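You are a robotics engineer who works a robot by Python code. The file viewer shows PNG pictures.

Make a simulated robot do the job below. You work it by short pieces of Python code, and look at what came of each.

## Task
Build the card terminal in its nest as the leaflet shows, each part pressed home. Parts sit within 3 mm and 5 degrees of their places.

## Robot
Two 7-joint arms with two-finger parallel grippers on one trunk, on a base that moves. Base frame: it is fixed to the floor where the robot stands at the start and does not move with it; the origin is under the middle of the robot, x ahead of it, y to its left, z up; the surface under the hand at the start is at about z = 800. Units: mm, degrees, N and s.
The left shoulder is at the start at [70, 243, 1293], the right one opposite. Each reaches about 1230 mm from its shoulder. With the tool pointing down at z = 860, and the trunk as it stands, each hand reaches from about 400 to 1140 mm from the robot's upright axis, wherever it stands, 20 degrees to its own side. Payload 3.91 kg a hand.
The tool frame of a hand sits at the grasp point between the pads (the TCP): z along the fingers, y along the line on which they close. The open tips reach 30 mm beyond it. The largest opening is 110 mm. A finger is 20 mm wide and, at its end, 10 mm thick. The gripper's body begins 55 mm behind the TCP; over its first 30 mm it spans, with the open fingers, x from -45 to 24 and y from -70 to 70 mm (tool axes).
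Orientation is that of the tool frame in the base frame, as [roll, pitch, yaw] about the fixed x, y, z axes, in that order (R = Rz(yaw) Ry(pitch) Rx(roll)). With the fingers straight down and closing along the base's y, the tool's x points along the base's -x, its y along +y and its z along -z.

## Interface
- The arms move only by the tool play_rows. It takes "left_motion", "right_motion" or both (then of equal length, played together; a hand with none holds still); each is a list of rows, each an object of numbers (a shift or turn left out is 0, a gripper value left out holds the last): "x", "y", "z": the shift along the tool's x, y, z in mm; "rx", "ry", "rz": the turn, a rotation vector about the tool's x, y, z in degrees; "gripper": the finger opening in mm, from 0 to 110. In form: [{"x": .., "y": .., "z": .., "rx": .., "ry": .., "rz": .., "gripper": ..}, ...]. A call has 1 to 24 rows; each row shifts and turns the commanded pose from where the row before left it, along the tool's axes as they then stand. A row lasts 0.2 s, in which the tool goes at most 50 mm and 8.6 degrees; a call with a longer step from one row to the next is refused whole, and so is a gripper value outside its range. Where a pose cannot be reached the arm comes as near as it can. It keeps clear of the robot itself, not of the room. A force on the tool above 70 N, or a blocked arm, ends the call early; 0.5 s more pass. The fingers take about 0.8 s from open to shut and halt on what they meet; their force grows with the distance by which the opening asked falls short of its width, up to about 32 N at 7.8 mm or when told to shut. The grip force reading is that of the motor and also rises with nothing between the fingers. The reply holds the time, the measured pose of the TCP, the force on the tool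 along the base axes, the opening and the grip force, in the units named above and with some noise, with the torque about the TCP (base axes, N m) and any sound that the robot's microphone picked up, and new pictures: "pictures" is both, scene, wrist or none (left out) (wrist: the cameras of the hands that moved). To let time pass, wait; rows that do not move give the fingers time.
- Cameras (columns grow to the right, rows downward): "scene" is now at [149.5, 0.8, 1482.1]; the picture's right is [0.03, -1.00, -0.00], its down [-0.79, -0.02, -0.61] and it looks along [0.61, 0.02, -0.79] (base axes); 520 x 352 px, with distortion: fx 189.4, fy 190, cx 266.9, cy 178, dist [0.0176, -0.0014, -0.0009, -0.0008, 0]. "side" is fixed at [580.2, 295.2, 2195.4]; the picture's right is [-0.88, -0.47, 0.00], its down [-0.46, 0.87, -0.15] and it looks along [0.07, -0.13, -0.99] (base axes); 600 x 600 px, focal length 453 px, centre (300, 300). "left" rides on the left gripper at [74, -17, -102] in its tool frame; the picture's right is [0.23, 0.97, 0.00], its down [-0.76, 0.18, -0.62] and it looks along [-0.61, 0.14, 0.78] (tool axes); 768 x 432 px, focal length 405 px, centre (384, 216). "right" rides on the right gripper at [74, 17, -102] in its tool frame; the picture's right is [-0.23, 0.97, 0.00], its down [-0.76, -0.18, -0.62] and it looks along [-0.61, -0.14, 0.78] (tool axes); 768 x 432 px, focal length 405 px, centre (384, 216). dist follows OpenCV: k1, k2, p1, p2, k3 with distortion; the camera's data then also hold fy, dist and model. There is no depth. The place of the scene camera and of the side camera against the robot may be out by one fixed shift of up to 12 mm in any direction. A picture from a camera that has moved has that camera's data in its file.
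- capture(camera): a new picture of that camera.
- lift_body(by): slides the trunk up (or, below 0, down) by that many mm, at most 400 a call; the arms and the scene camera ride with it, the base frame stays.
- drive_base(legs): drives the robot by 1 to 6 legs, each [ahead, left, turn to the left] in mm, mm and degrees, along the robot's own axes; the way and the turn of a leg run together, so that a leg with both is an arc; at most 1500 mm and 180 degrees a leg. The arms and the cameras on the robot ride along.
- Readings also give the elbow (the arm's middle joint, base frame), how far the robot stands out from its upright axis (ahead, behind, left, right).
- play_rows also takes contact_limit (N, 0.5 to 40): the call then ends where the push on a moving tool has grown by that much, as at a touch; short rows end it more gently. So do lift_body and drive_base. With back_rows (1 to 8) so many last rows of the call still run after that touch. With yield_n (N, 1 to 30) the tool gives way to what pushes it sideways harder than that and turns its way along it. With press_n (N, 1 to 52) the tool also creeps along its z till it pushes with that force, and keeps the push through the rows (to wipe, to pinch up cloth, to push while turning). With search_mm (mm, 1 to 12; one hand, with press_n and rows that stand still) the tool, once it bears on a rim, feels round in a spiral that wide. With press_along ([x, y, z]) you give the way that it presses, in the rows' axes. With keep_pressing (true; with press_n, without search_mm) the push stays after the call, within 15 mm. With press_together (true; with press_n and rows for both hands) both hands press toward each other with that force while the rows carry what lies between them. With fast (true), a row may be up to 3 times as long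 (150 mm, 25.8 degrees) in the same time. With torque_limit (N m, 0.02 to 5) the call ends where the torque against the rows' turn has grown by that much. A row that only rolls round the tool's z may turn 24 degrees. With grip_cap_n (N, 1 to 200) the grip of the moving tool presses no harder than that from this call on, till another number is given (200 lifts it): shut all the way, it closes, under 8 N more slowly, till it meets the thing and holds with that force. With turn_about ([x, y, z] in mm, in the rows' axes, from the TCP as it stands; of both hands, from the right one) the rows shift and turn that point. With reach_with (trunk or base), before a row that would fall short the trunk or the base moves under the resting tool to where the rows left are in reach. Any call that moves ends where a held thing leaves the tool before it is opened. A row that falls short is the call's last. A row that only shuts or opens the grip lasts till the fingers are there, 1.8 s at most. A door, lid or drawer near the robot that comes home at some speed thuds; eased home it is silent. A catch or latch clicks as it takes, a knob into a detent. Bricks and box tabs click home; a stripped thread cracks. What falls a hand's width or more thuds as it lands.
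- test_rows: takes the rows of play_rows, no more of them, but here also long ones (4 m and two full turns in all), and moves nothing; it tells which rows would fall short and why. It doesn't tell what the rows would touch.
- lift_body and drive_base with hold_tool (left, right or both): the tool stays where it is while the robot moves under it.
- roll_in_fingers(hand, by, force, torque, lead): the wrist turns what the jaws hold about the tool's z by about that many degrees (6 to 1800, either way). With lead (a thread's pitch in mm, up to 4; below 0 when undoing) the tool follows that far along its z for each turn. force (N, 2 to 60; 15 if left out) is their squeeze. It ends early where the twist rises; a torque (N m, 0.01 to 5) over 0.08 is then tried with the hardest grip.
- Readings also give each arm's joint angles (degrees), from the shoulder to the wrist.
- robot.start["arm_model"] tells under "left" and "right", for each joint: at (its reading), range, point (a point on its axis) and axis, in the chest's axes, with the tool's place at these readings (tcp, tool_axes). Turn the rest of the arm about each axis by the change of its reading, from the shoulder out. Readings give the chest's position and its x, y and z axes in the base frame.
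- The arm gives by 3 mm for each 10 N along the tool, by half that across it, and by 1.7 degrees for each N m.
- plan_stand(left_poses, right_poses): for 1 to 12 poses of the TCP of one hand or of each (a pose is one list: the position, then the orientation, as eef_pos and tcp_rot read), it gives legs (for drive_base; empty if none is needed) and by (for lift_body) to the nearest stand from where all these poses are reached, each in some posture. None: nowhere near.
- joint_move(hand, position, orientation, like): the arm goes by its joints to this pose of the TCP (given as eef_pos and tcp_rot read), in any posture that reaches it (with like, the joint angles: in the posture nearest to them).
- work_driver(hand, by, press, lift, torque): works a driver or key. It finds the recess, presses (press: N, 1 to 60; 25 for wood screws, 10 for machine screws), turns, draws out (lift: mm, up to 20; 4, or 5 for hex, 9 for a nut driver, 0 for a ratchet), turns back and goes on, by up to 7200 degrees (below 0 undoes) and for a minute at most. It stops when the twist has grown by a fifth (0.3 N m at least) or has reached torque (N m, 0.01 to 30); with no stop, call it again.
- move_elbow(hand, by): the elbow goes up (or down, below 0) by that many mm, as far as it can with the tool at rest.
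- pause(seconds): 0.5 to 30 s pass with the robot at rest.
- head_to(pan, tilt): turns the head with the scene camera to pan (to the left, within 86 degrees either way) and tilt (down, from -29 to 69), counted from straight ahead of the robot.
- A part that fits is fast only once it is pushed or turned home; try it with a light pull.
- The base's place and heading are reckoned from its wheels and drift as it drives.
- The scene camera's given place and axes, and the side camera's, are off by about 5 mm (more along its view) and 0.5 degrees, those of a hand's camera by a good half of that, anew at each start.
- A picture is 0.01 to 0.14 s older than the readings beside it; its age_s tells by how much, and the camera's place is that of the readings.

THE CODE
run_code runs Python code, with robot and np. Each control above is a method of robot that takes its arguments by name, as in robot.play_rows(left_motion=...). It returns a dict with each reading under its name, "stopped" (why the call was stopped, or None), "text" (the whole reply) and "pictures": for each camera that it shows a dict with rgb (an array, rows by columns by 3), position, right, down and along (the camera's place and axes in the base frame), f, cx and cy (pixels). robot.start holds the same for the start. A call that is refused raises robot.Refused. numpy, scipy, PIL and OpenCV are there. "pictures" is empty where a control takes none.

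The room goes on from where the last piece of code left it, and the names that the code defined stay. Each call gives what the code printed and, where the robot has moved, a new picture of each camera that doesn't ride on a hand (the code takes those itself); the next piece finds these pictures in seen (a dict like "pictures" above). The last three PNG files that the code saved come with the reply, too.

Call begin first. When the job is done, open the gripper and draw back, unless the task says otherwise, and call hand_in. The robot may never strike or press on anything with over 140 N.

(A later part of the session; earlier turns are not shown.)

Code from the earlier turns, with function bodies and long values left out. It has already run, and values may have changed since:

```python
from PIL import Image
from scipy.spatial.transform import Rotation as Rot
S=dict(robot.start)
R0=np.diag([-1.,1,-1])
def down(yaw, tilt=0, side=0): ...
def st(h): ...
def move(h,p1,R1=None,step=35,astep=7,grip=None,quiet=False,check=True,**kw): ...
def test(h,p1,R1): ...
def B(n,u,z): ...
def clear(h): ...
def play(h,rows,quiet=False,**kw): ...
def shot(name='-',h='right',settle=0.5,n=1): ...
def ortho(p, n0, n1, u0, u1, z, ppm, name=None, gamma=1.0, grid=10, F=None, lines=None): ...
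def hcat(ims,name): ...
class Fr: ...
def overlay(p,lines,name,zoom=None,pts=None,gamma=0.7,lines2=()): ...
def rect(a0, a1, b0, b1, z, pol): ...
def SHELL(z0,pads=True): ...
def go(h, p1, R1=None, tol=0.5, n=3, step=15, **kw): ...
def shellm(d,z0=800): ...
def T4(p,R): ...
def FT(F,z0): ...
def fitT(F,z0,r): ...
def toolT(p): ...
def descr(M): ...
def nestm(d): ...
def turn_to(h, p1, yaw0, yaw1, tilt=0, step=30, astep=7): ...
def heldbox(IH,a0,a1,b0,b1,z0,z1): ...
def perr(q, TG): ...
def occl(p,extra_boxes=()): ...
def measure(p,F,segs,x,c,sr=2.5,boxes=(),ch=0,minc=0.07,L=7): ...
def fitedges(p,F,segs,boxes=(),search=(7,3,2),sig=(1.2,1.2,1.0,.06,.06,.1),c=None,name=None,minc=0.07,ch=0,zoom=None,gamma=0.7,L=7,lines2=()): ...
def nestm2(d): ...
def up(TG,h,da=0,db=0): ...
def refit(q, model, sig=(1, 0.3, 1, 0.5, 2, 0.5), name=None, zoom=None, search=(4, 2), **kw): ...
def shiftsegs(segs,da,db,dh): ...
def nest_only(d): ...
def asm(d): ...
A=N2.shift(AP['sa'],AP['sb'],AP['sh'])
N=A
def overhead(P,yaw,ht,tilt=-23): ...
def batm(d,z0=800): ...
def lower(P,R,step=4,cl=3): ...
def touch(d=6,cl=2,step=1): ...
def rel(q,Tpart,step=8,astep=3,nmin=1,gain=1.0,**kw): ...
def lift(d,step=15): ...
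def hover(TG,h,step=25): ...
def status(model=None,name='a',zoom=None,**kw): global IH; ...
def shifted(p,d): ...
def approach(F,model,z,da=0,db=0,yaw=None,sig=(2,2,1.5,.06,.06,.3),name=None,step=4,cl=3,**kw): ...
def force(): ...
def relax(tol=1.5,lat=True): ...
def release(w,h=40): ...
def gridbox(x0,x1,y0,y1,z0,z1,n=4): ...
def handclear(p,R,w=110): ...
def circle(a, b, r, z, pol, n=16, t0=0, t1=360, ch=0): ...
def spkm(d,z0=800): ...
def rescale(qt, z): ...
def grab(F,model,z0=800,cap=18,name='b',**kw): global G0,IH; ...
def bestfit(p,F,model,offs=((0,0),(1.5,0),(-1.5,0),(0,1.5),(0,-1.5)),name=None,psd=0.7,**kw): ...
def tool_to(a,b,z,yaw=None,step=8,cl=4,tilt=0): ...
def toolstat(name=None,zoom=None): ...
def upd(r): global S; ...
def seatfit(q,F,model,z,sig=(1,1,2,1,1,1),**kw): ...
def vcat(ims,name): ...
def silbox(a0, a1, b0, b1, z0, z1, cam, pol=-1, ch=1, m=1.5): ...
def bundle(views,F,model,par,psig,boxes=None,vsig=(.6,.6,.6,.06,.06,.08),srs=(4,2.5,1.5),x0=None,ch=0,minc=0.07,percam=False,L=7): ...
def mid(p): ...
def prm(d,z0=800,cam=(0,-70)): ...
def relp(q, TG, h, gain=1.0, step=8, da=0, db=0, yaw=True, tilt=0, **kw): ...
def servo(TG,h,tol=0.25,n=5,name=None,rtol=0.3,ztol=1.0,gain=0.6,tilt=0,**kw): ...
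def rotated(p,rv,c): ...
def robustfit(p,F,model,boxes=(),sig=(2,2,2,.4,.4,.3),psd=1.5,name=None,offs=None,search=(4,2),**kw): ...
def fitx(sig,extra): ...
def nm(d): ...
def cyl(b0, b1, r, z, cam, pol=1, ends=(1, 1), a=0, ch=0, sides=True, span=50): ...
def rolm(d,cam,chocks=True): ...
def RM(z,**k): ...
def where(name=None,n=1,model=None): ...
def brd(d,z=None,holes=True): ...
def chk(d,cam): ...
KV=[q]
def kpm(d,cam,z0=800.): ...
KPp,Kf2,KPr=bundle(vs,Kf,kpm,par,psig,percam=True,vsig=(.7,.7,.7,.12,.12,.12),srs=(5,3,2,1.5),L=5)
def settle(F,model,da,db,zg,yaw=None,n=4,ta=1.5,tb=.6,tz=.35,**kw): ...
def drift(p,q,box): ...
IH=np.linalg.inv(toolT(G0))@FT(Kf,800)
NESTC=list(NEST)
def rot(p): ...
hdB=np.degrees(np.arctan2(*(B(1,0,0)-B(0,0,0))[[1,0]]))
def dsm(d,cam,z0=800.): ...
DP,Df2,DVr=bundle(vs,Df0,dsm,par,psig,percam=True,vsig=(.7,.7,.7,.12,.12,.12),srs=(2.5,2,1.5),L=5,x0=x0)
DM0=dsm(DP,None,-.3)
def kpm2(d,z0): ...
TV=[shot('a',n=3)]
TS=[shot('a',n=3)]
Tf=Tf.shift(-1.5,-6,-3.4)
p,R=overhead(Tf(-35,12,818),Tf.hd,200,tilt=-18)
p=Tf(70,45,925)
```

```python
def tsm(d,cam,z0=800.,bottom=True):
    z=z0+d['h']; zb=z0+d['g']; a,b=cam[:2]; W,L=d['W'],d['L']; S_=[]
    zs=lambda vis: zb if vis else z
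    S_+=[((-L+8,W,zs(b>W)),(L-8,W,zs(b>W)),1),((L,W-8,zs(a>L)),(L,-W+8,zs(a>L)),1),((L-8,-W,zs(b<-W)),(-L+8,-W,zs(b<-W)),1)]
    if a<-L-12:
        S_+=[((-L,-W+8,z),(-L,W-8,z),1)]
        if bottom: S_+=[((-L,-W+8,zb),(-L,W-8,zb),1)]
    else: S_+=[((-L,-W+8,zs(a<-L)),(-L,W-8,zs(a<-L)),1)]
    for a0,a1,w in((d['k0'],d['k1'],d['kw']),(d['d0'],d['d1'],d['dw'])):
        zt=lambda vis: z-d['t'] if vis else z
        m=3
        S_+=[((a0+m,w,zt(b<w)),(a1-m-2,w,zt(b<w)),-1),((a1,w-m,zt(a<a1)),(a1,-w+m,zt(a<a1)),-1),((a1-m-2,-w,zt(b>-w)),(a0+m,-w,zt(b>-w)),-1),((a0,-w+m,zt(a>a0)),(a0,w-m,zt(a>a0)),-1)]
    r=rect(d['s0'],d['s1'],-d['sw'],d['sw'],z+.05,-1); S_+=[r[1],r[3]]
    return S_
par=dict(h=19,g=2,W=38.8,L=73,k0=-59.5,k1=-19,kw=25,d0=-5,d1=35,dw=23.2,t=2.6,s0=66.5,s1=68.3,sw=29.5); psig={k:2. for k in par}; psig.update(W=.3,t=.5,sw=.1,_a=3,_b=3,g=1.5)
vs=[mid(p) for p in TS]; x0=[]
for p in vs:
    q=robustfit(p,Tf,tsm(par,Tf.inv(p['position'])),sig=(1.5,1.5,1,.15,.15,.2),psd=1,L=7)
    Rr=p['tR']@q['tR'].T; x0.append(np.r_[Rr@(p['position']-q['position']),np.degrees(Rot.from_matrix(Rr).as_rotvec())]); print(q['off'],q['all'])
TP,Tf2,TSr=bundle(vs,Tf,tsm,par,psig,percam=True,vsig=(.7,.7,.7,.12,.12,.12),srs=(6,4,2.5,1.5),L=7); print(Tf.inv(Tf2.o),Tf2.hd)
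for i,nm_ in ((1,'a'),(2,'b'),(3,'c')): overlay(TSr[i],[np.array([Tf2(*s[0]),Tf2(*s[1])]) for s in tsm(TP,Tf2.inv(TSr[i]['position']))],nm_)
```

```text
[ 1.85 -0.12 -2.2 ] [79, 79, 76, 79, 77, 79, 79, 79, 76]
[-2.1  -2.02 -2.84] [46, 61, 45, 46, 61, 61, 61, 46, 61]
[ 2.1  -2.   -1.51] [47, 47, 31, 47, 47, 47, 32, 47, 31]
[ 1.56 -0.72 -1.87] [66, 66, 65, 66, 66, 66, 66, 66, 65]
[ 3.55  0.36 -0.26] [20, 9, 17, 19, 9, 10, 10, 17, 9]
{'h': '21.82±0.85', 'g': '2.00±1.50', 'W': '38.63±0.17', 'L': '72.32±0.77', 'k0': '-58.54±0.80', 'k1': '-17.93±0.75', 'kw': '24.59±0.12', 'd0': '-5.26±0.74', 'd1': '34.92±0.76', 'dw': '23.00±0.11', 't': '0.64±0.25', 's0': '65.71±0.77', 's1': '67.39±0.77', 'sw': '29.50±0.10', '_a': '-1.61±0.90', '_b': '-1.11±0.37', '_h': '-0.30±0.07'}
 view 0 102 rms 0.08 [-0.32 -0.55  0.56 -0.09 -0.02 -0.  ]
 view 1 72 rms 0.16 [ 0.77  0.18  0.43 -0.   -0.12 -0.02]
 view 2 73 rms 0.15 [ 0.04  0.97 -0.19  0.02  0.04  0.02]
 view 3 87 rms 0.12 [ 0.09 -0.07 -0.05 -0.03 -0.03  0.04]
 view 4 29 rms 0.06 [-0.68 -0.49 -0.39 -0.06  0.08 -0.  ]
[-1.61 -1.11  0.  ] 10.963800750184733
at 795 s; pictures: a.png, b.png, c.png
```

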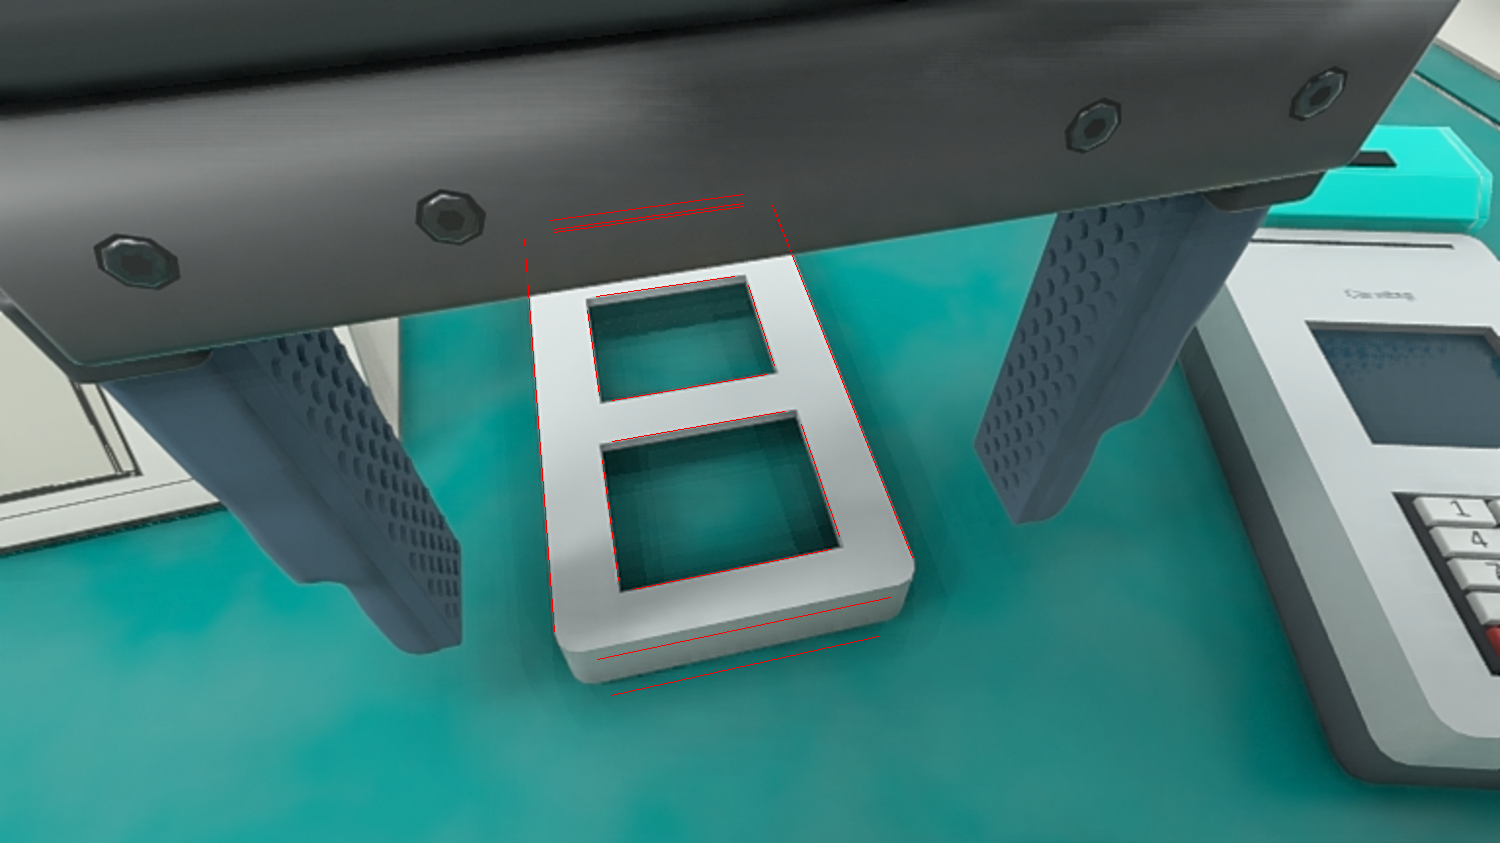

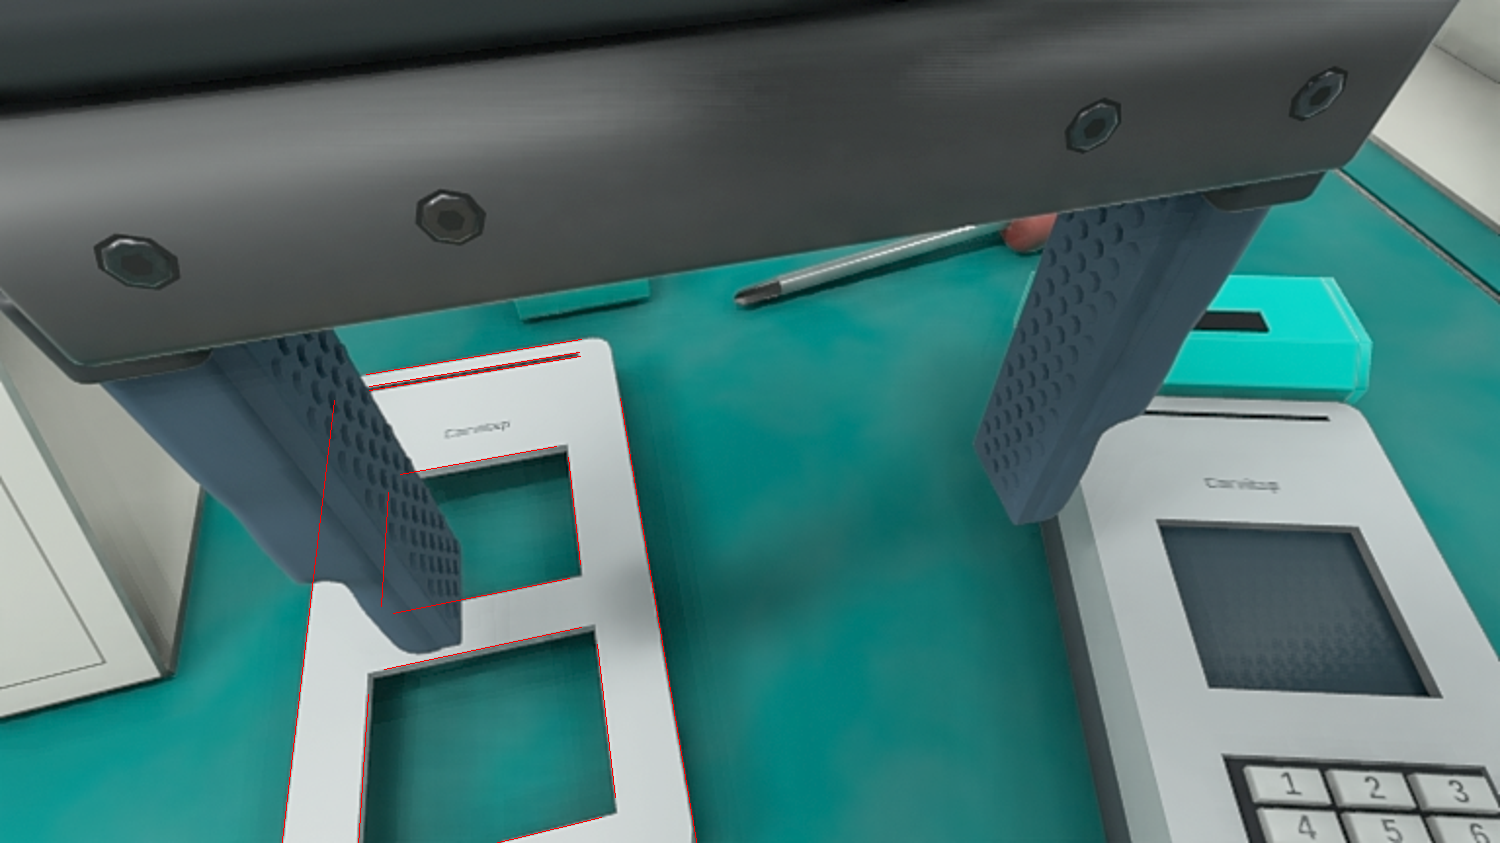

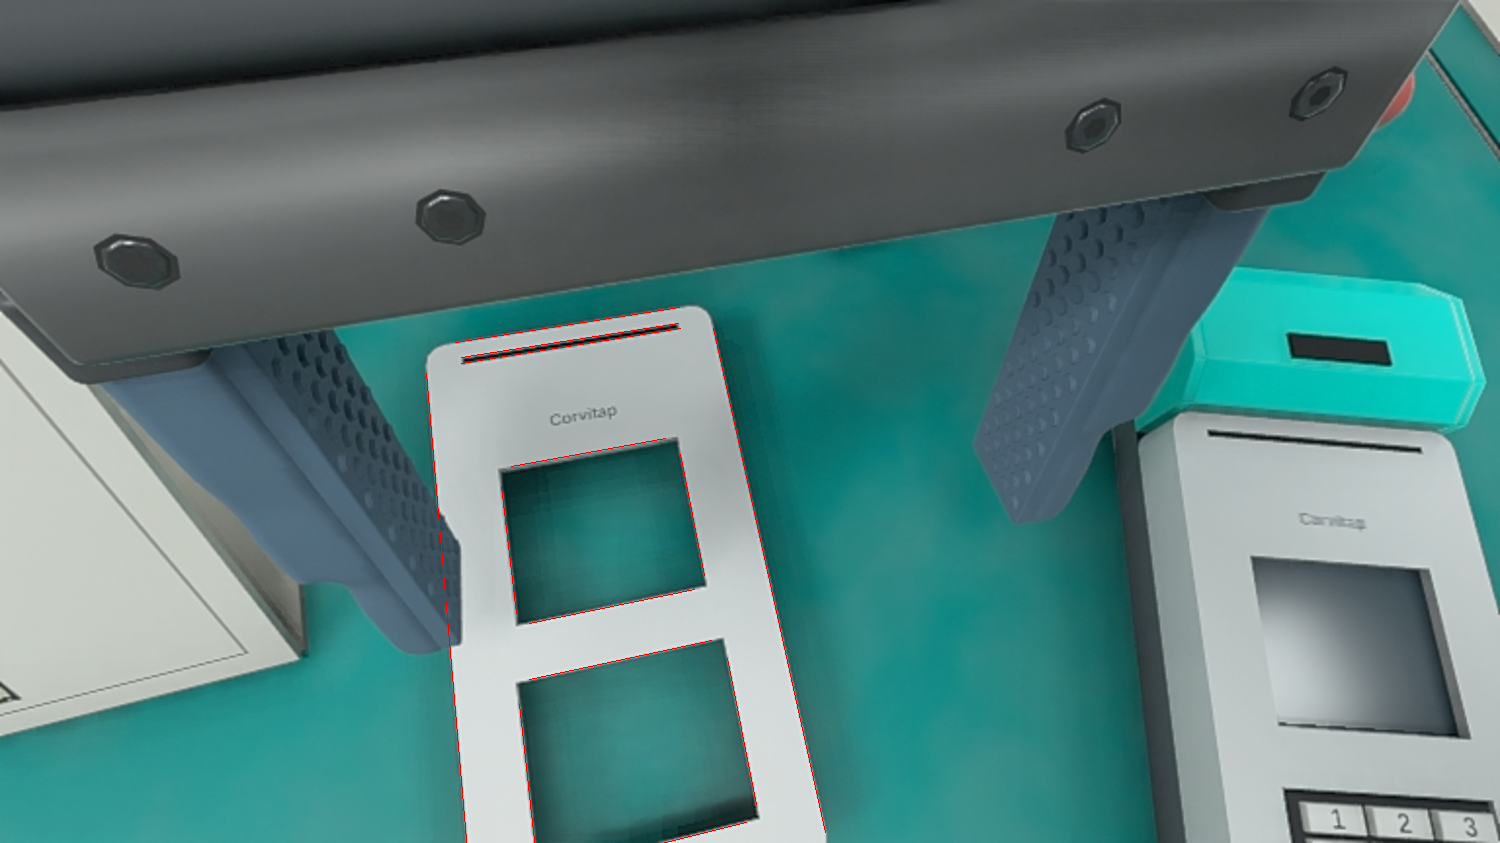

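```python
def tsm(d,cam,z0=800.,bottom=True):
    z=z0+d['h']; zb=z0+d['g']; a,b=cam[:2]; W,L=d['W'],d['L']; S_=[]
    zs=lambda vis: zb if vis else z
    S_+=[((-L+8,W,zs(b>W)),(L-8,W,zs(b>W)),1),((L,W-8,zs(a>L)),(L,-W+8,zs(a>L)),1),((L-8,-W,zs(b<-W)),(-L+8,-W,zs(b<-W)),1)]
    if a<-L-20:
        S_+=[((-L,-W+8,z),(-L,W-8,z),1)]
        if bottom: S_+=[((-L,-W+8,zb),(-L,W-8,zb),1)]
    else: S_+=[((-L,-W+8,zs(a<-L)),(-L,W-8,zs(a<-L)),1)]
    for a0,a1,w in((d['k0'],d['k1'],d['kw']),(d['d0'],d['d1'],d['dw'])):
        m=3
        if a<a0: S_+=[((a0,-w+m,z),(a0,w-m,z),-1)]
        if a1-a>60: S_+=[((a1,w-m,z),(a1,-w+m,z),-1)]
        if b>w-10: S_+=[((a0+m,w,z),(a1-m-2,w,z),-1)]
        if b<-w+10: S_+=[((a1-m-2,-w,z),(a0+m,-w,z),-1)]
    r=rect(d['s0'],d['s1'],-d['sw'],d['sw'],z+.05,-1); S_+=[r[1],r[3]]
    return S_
par=dict(TP); par.update(L=70.4,g=4,**{k:TP[k]-1.9 for k in('k0','k1','d0','d1','s0','s1')}); par.pop('t')
psig={k:1.5 for k in par}; psig.update(W=.15,sw=.1,_a=3,_b=3,g=2); par['W']=38.76
x0=[]
for p,q in zip(vs,TSr):
    Rr=p['tR']@q['tR'].T; x0.append(np.r_[Rr@(p['position']-q['position']),np.degrees(Rot.from_matrix(Rr).as_rotvec())])
TP,Tf3,TSr=bundle(vs,Tf2.shift(1.9,0),tsm,par,psig,percam=True,vsig=(.7,.7,.7,.12,.12,.12),srs=(3,2,1.5),L=7,x0=x0); print(Tf.inv(Tf3.o),Tf3.hd)
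for i,nm_ in ((1,'a'),): overlay(TSr[i],[np.array([Tf3(*s[0]),Tf3(*s[1])]) for s in tsm(TP,Tf3.inv(TSr[i]['position']))],nm_,(260,50,520,320))
print('window centres from near end: key',(TP['k0']+TP['k1'])/2+TP['L']-93.7,'display',(TP['d0']+TP['d1'])/2+TP['L']-93.7, 'far end',2*TP['L']-93.7)
```

```text
{'h': '21.87±0.59', 'g': '4.51±0.71', 'W': '38.61±0.11', 'L': '71.02±0.22', 'k0': '-59.75±0.20', 'k1': '-19.44±0.13', 'kw': '24.60±0.12', 'd0': '-6.53±0.11', 'd1': '33.12±0.16', 'dw': '23.08±0.13', 's0': '64.41±0.21', 's1': '66.09±0.21', 'sw': '29.50±0.10', '_a': '-0.68±0.43', '_b': '0.00±0.37', '_h': '0.02±0.07'}
 view 0 83 rms 0.08 [-0.34 -0.57  0.63 -0.08 -0.02 -0.01]
 view 1 80 rms 0.07 [ 0.75  0.15  0.55 -0.   -0.08 -0.03]
 view 2 70 rms 0.17 [-0.02  0.96 -0.58  0.06 -0.03  0.05]
 view 3 64 rms 0.08 [ 0.22 -0.05 -0.15 -0.03 -0.02  0.03]
 view 4 29 rms 0.06 [-0.64 -0.5  -0.37 -0.06  0.08 -0.01]
[-0.4 -1.1  0. ] 10.980192999014285
window centres from near end: key -62.276104282470506 display -9.381647166286044 far end 48.339503126353705
at 795 s; pictures: a.png
```

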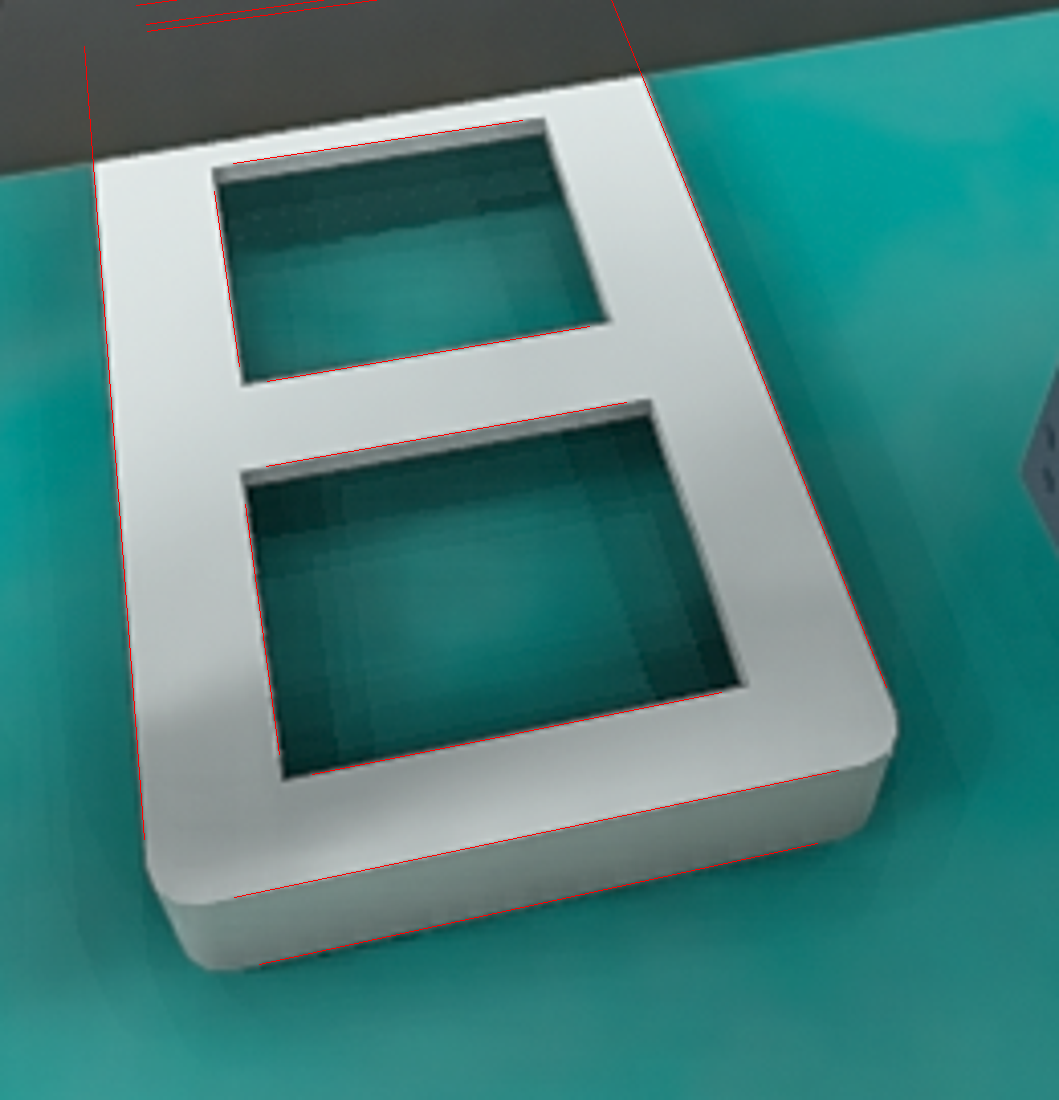

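```python
Tf=Tf3; TP={k:(v*1.004 if k not in('h','g') else v-.5) for k,v in TP.items()}
TM=tsm(TP,(-79,-17,940)); kwt=dict(search=(5,3,2),sig=(2,2,1.5,.15,.15,.2),L=7)
print(handclear(Tf(-6,.7,836),down(Tf.hd),92))
move('right',Tf(-6,10,900),down(Tf.hd),step=20,quiet=True,grip=92)
approach(Tf,TM,862,da=-6,db=.7,step=8,**kwt)
approach(Tf,TM,838,da=-6,db=.7,step=5,**kwt)
q=settle(Tf,TM,-6,.7,836.2,tz=.6,**kwt); overlay(q,[np.array([Tf(*s[0]),Tf(*s[1])]) for s in TM],'a',None,q['fit']['U'])
```

```text
{'btj': 522, 'wtb': 9}
  at [ -7.8   10.94 903.09] n 75 rms 0.09 off [-0.2   0.28 -0.32]
  at [ -5.62  -0.12 860.82] n 80 rms 0.11 off [-1.8  -0.23  0.31]
  at [ -6.09  -1.11 836.94] n 52 rms 0.12 off [ 0.18  0.27 -0.39]
    [-0.09 -1.81  0.74] [ 0.22  0.21 -0.2 ]
  at [ -4.97  -0.17 836.87] n 53 rms 0.10 off [ 0.35 -0.83 -1.22]
    [ 1.03 -0.87  0.67] [-0.37  0.13  0.28]
  at [ -5.88   0.94 836.54] n 54 rms 0.08 off [ 0.12  0.52 -1.11]
    [0.12 0.24 0.34] [ 0.21 -0.18 -0.21]
at 803 s; pictures: scene, side, a.png
```

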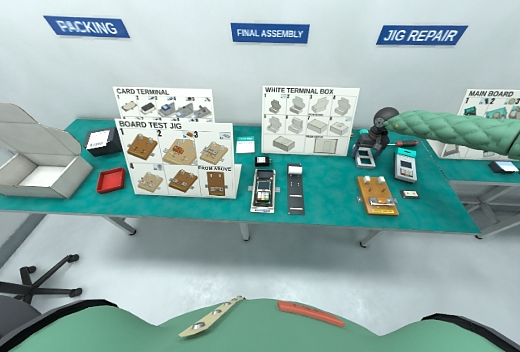

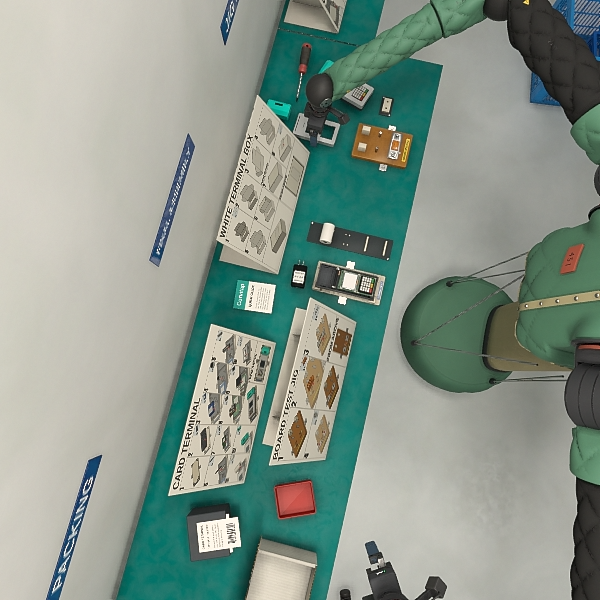

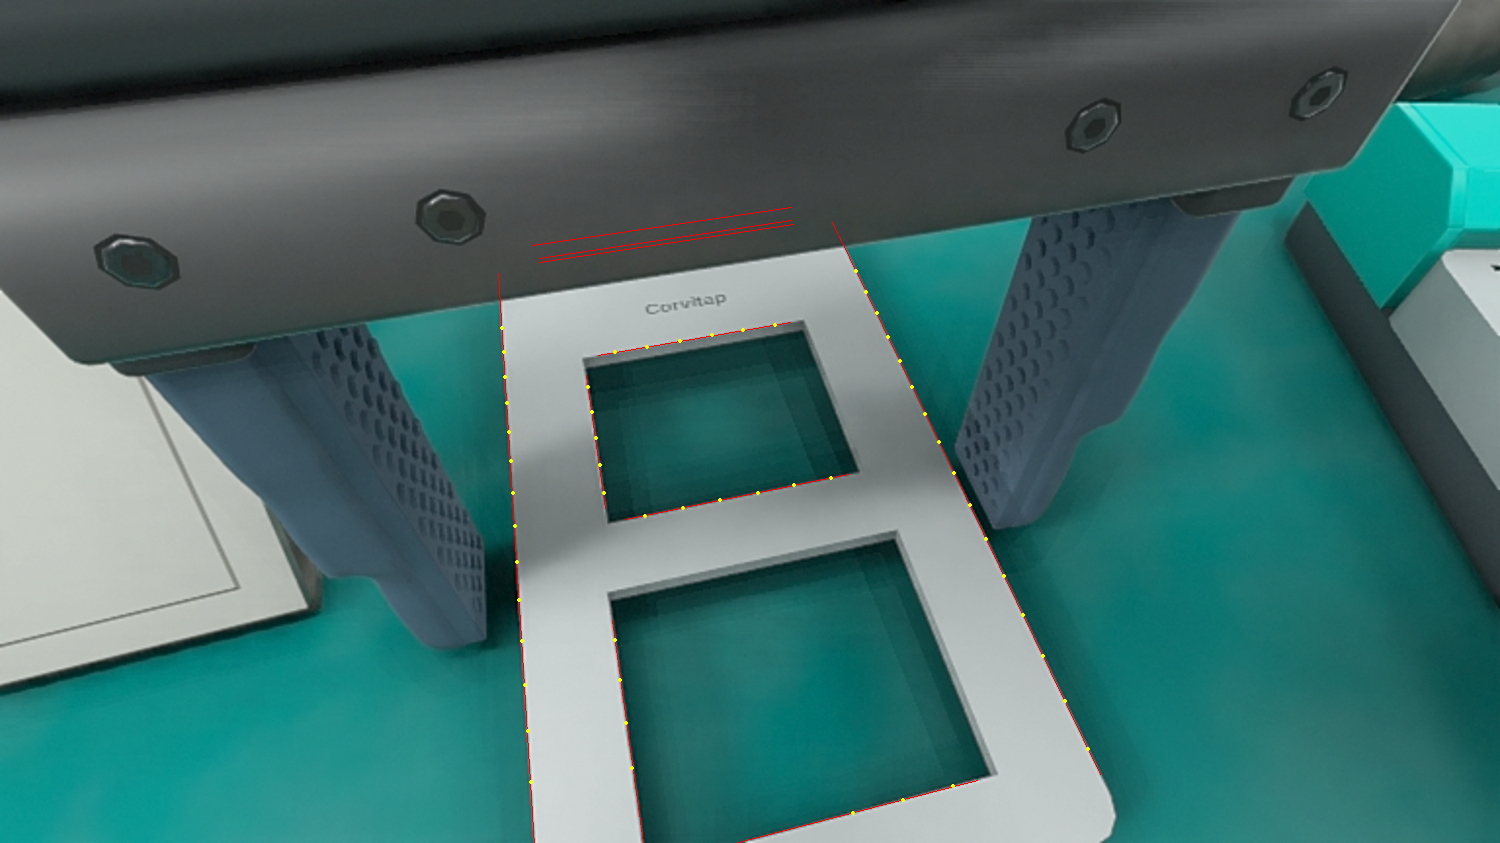

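```python
grab(Tf,TM,z0=800+TP['g'],cap=26,name=None,**kwt)
TM0=tsm(TP,(-79,-17,140),-TP['g'])
lift(8,2); q=shot(n=2); IH2=refit(q,TM0,sig=(1,1,1,1,2,1),name='a',L=7); print(descr(IH2@T4([0,0,0],R0))); st('right')
```

```text
right t 804.7 pos [895.1, -427.7, 837.4] rot [-180.0, 0.0, -169.3] F [-0.4, 0.3, 0.2] M [0.03, -0.01, 0.0] w 74.9 gf 24.6 stop None
n 43 rms 0.09 x [ 0.07 -1.61  1.25 -0.08 -0.05 -0.  ] sd [0.21 0.3  0.19 0.13 0.1  0.05]
in hand xyz [-5.72  0.85 32.31] rotvec [-0.    0.14 -0.2 ]
  refit n 43 rms 0.13 x [ 0.04 -0.05 -0.06 -0.24 -0.07  0.  ] sd [0.09 0.06 0.11 0.29 0.14 0.06]
xyz [-5.76  0.8  32.36] rotvec [ 0.24  0.06 -0.2 ]
right t 806.8 pos [896.3, -427.1, 843.2] rot [-179.9, 0.0, -169.4] F [-0.2, 0.0, -0.6] M [0.0, 0.0, -0.02] w 74.9 gf 25.3 stop None
at 807 s; pictures: scene, side, a.png
```

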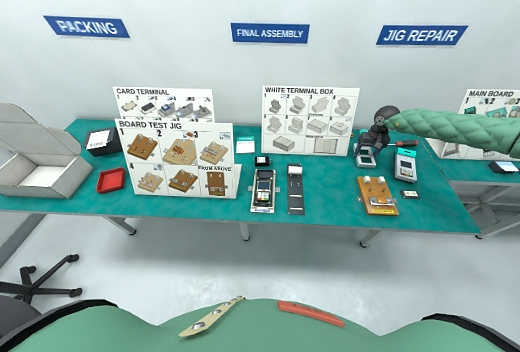

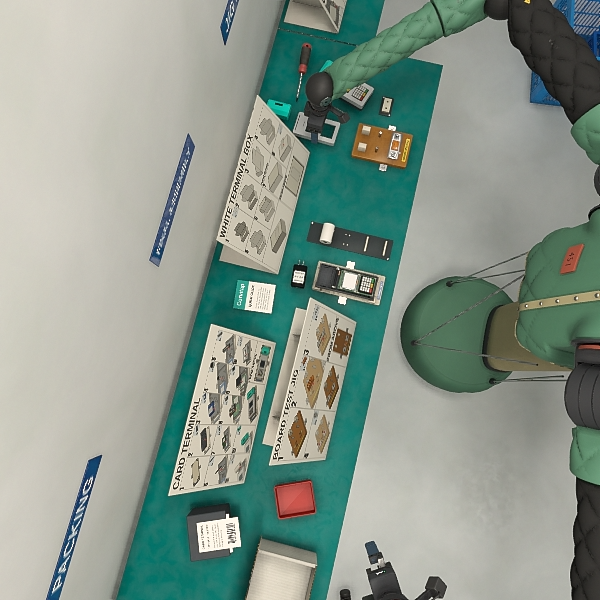

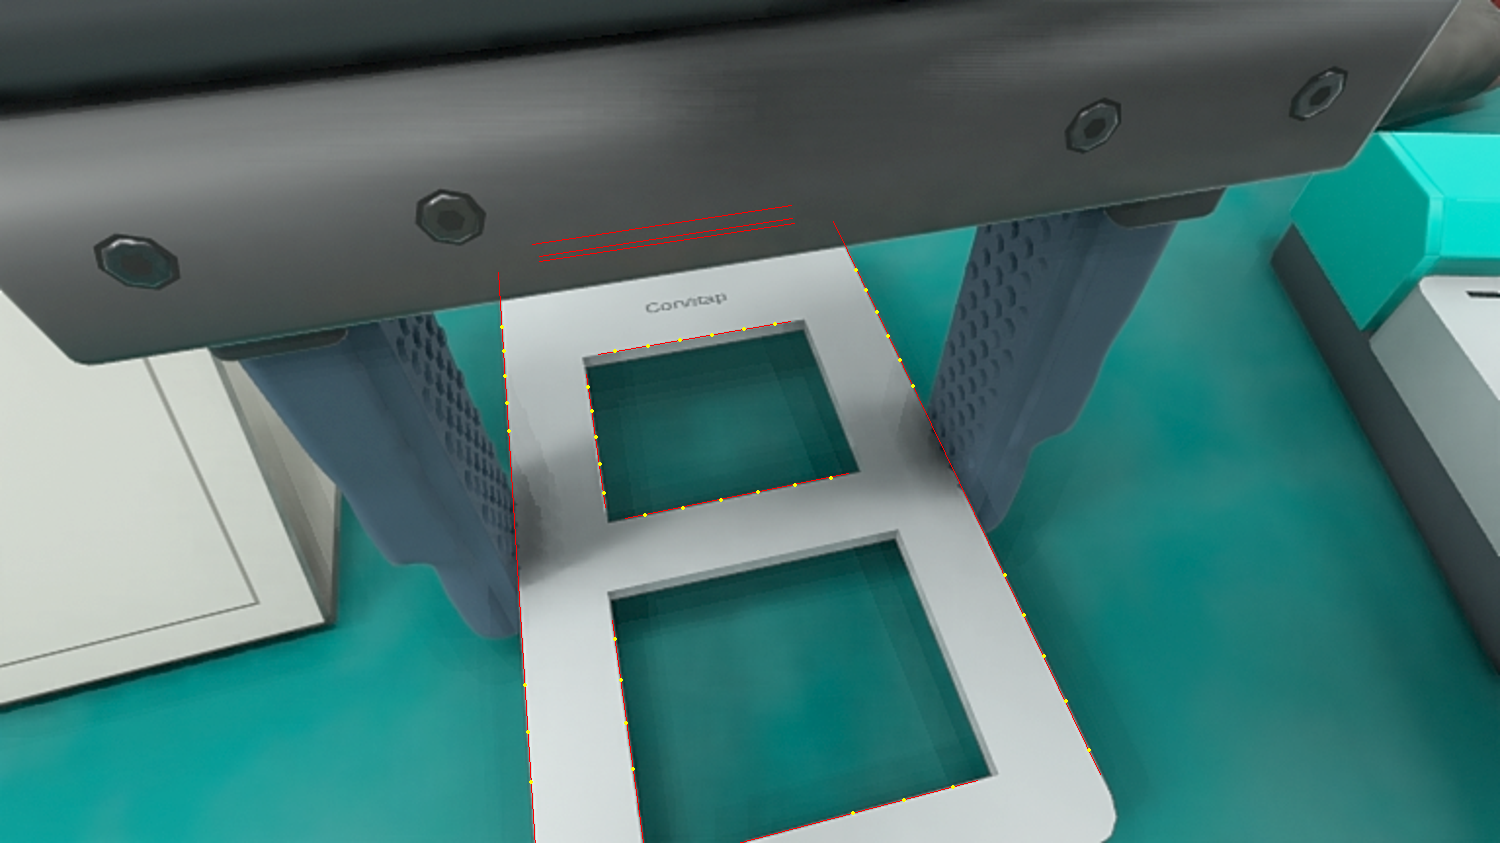

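```python
lift(100,20)
move('right',B(620,655,950),down(A.hd),step=25,quiet=True)
move('right',A(-28,150,945),down(A.hd),step=28,quiet=True)
NST=NESTC[:]   # nest, shell rim
TVr=[robustfit(p,N,[s for i,s in enumerate(NST) if i!=20 or j>0],sig=(1.2,1.2,1.0,.15,.15,.2),psd=.9) for j,p in enumerate(TV)]
for q in TVr: print(q['off'],q['fit']['n'],'%.2f'%q['fit']['rms'])
vcat([hcat([ortho(p,-110,-15,100,175,811,7,F=A,grid=10) for p in (TVr[1],KV[0])],'c') or Image.open('c.png').copy()],'a')
for p in (TVr[1],KV[0]): pass
Ks0=A.shift(-61.4,.3); r=seatfit(TVr[1],Ks0,kpm(KPp,Ks0.inv(TVr[1]['position']),826.9)[3:],826.9,L=5,sig=(2,2,.3,.1,.1,1))
r=seatfit(TVr[0],Ks0,kpm2(KPp,826.9),826.9,L=5,sig=(2,2,.3,.1,.1,1))
Ds0=A.shift(-8,.3)
for p in TVr: r=seatfit(p,Ds0,dsm(DP,None,829),829,L=5,sig=(2,2,1,.1,.1,1))
```

```text
[-0.33  2.47  0.74] 97 0.33
[-0.18  0.16  0.  ] 116 0.11
[ 1.94 -0.57 -0.1 ] 92 0.11
  seat [0.94 0.39 0.06] rot [-0.01 -0.01  0.12] n 72 rms 0.06 sd [0.07 0.04 0.19 0.1  0.1  0.1 ]
  seat [-0.55  0.07  0.05] rot [-0.02  0.   -0.18] n 75 rms 0.10 sd [0.22 0.06 0.24 0.1  0.1  0.17]
  seat [0.19 0.14 0.18] rot [-0.02  0.   -0.07] n 66 rms 0.06 sd [0.09 0.04 0.19 0.1  0.09 0.11]
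  seat [-0.35 -0.02  0.01] rot [-0.03  0.01  0.16] n 61 rms 0.10 sd [0.14 0.04 0.19 0.1  0.09 0.13]
  seat [-0.69  0.   -0.05] rot [-0.   -0.    0.15] n 31 rms 0.06 sd [0.11 0.07 0.3  0.1  0.1  0.17]
at 814 s; pictures: scene, side, c.png, a.png
```

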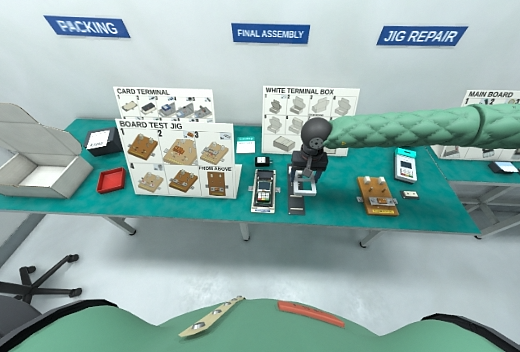

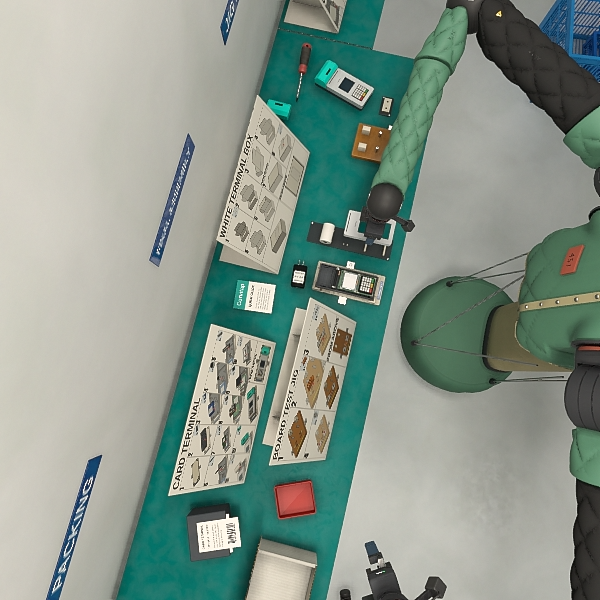

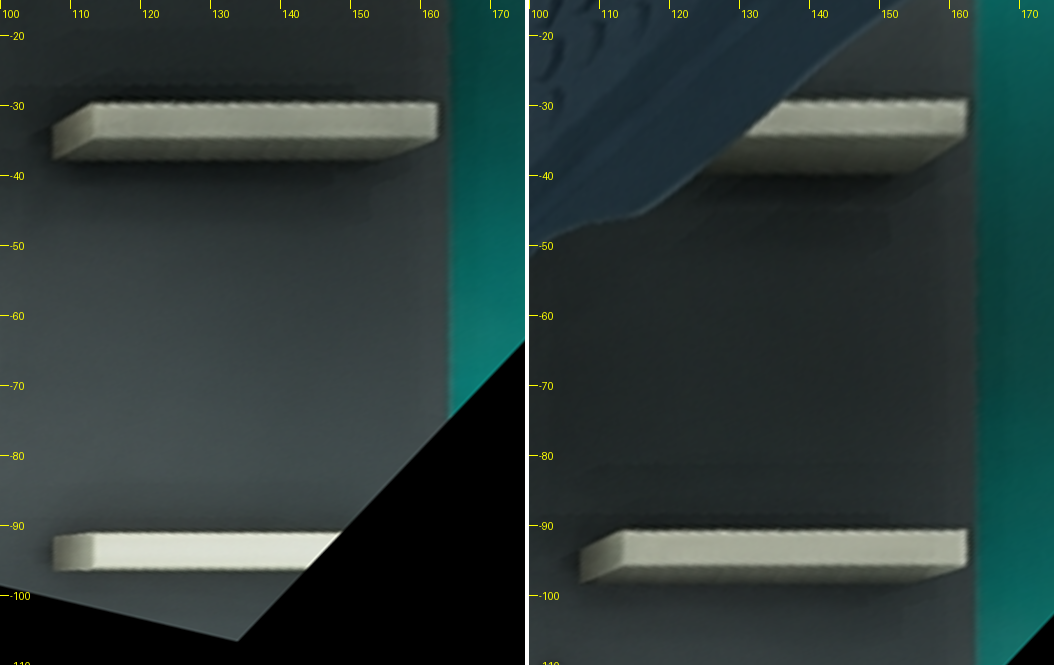

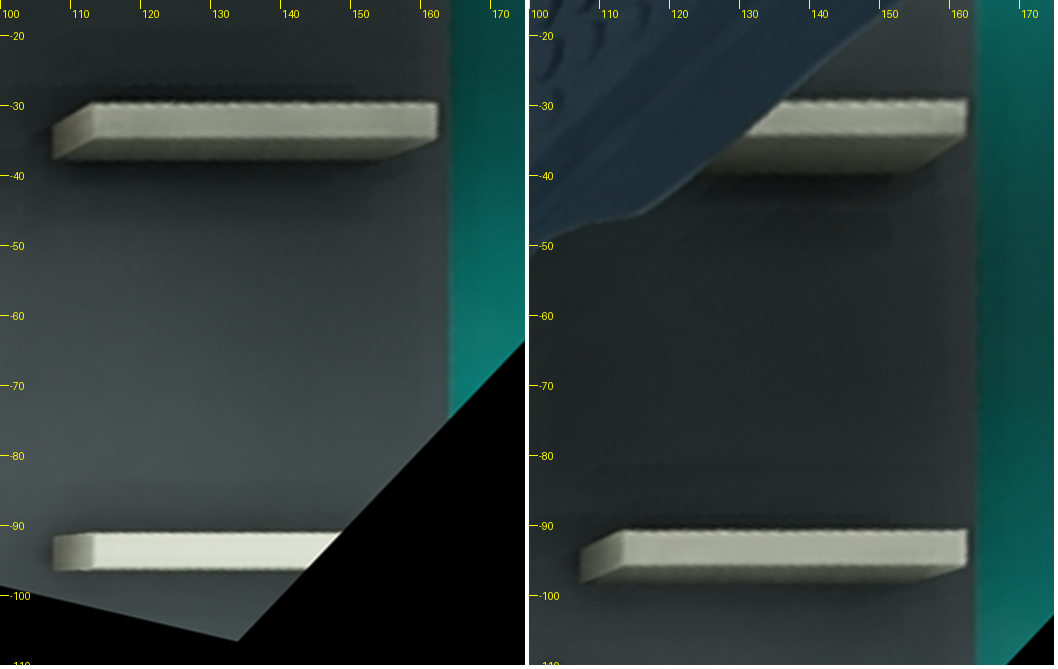

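```python
def bars(d,cam):
    S_=[]
    for a in (d['a1'],d['a2']):
        r=rect(a-d['w'],a+d['w'],d['b0'],d['b1'],d['z'],1)
        S_+=[((a+d['w'],d['b1']-2,d['z']),(a+d['w'],d['b0']+2,d['z']),1),((a-d['w'],d['b0']+2,d['z']),(a-d['w'],d['b1']-2,d['z']),1)]
    return S_
par=dict(a1=-32,a2=-93.4,w=2.55,b0=113.3,b1=162.4,z=811); psig=dict(a1=1,a2=1,w=.2,b0=.01,b1=.01,z=.7,_a=1e-3,_b=1e-3,_h=1e-3)
KV0=robustfit(KV[0],N,NST,sig=(1.2,1.2,1.0,.15,.15,.2),psd=2)
BRP,_,_=bundle([TVr[1],KV0,TVr[0]],N,bars,par,psig,percam=True,vsig=(.15,.15,.15,.02,.02,.02),L=7)
BARS=bars(BRP,None)
NEST=[s for i,s in enumerate(NST)]+BARS
TG=FT(A.shift(-22.0,0),822.85); HB=[heldbox(IH,-72,72,-39.3,39.3,-5,18)]
hover(TG,50,step=20); hover(TG,26,step=8)
q=where('a',n=2); print(perr(q,TG),q['off'],q['all'],q['fit']['sd'],q['fit']['rms'])
```

```text
{'a1': '-32.62±0.13', 'a2': '-93.70±0.12', 'w': '2.48±0.04', 'b0': '113.30±0.01', 'b1': '162.40±0.01', 'z': '812.03±0.23', '_a': '-0.00±0.00', '_b': '0.00±0.00', '_h': '-0.00±0.00'}
 view 0 19 rms 0.12 [-0.02 -0.    0.02 -0.    0.   -0.  ]
 view 1 17 rms 0.14 [ 0.04  0.01  0.    0.   -0.    0.  ]
 view 2 14 rms 0.15 [-0.04 -0.01  0.03 -0.    0.   -0.  ]
(array([ 2.81,  2.71, 27.83]), array([ 0.  , -0.16, -0.15])) [ 0.75 -0.52  0.2 ] [49, 49, 49, 49, 49] [0.31 0.39 0.16 0.08 0.09 0.05] 0.06250954121312896
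at 819 s; pictures: scene, side, a.png
```

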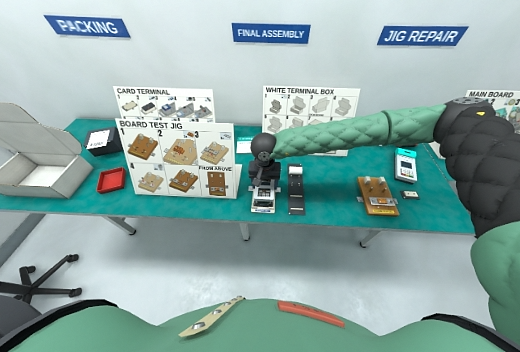

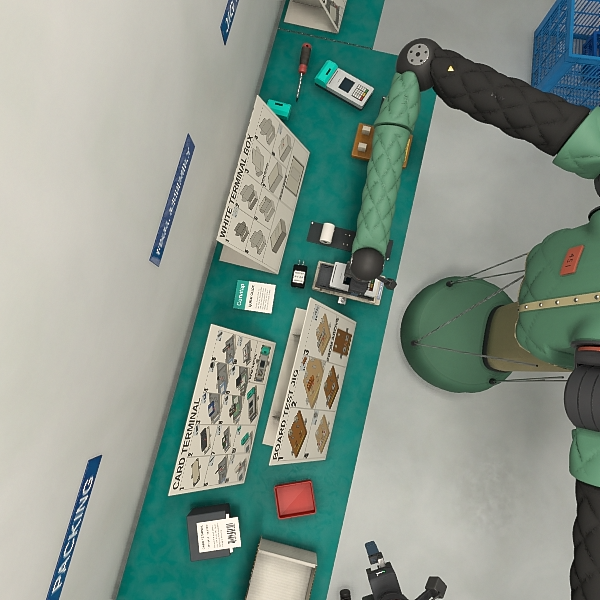

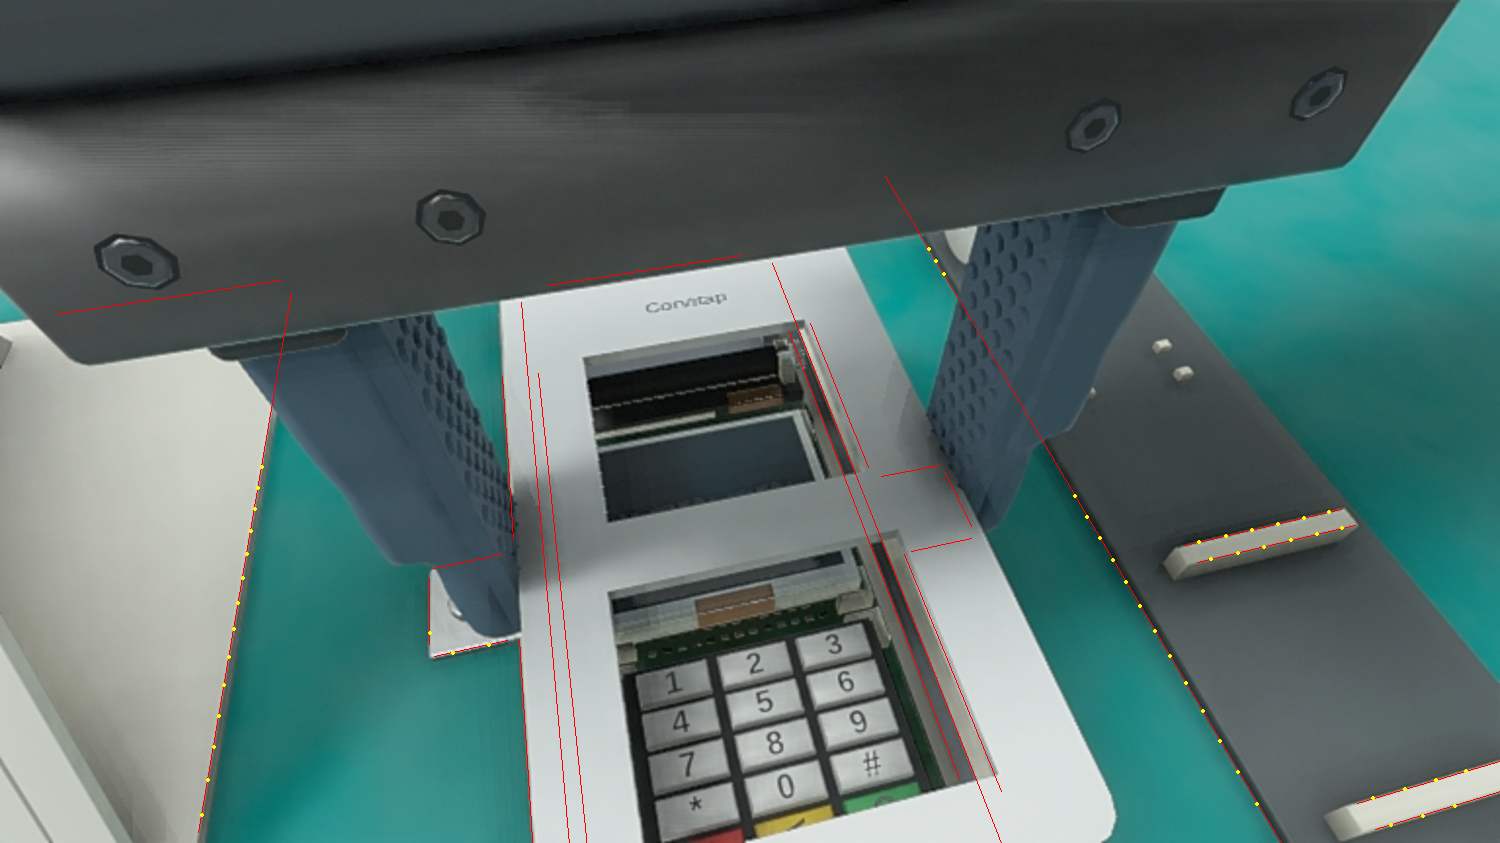

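```python
H=TP['h']-TP['g']
HB=[heldbox(IH,-72,72,-39.3,-TP['kw']+1,H-3,H),heldbox(IH,-72,72,TP['kw']-1,39.3,H-3,H),heldbox(IH,-72,TP['k0']+1,-39,39,H-3,H),heldbox(IH,TP['k1']-1,72,-39,39,H-3,H),heldbox(IH,-72,72,-39.3,-34,-5,H),heldbox(IH,-72,72,34,39.3,-5,H)]
KEYN=shiftsegs(kpm(KPp,(-74,-17,940),826.9)[3:],-61.4+.94,.69,.12)
NEST=NST+BARS+KEYN
q=servo(TG,14,contact_limit=3,step=4,n=2,gain=.6,tol=.5,tilt=.5)
q=servo(TG,7,contact_limit=3,step=3,n=6,gain=.5,tol=.3,tilt=.5,rtol=.2)
q=where('a',n=3); print(perr(q,TG),q['fit']['sd'])
```

```text
servo [ 2.75  2.52 27.78] [-0.09 -0.15 -0.16] n 109 rms 0.09 F [0.1, 0.5, -0.2]
  servo [ 0.42 -0.58 13.6 ] [-0.1  -0.11 -0.14] n 97 rms 0.06 F [-0.1, 0.0, -0.7]
  servo [ 1.52 -0.47 14.22] [-0.1  -0.14 -0.15] n 97 rms 0.07 F [0.0, -0.7, -0.9]
  servo [ 1.46 -0.45 14.2 ] [-0.1  -0.14 -0.15] n 97 rms 0.09 F [-0.2, 0.5, -0.6]
  servo [0.58 1.34 7.57] [-0.09 -0.18 -0.15] n 111 rms 0.10 F [0.7, -0.5, -1.1]
  servo [-0.09  0.33  6.12] [ 0.12 -0.08  0.2 ] n 109 rms 0.11 F [-0.3, -0.8, -0.7]
  servo [-0.21 -0.    7.01] [ 0.11 -0.06  0.2 ] n 105 rms 0.10 F [-0.8, 0.2, 0.0]
(array([-0.24, -0.02,  7.02]), array([ 0.11, -0.06,  0.2 ])) [0.18 0.08 0.12 0.03 0.09 0.03]
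at 827 s; pictures: scene, side, a.png
```

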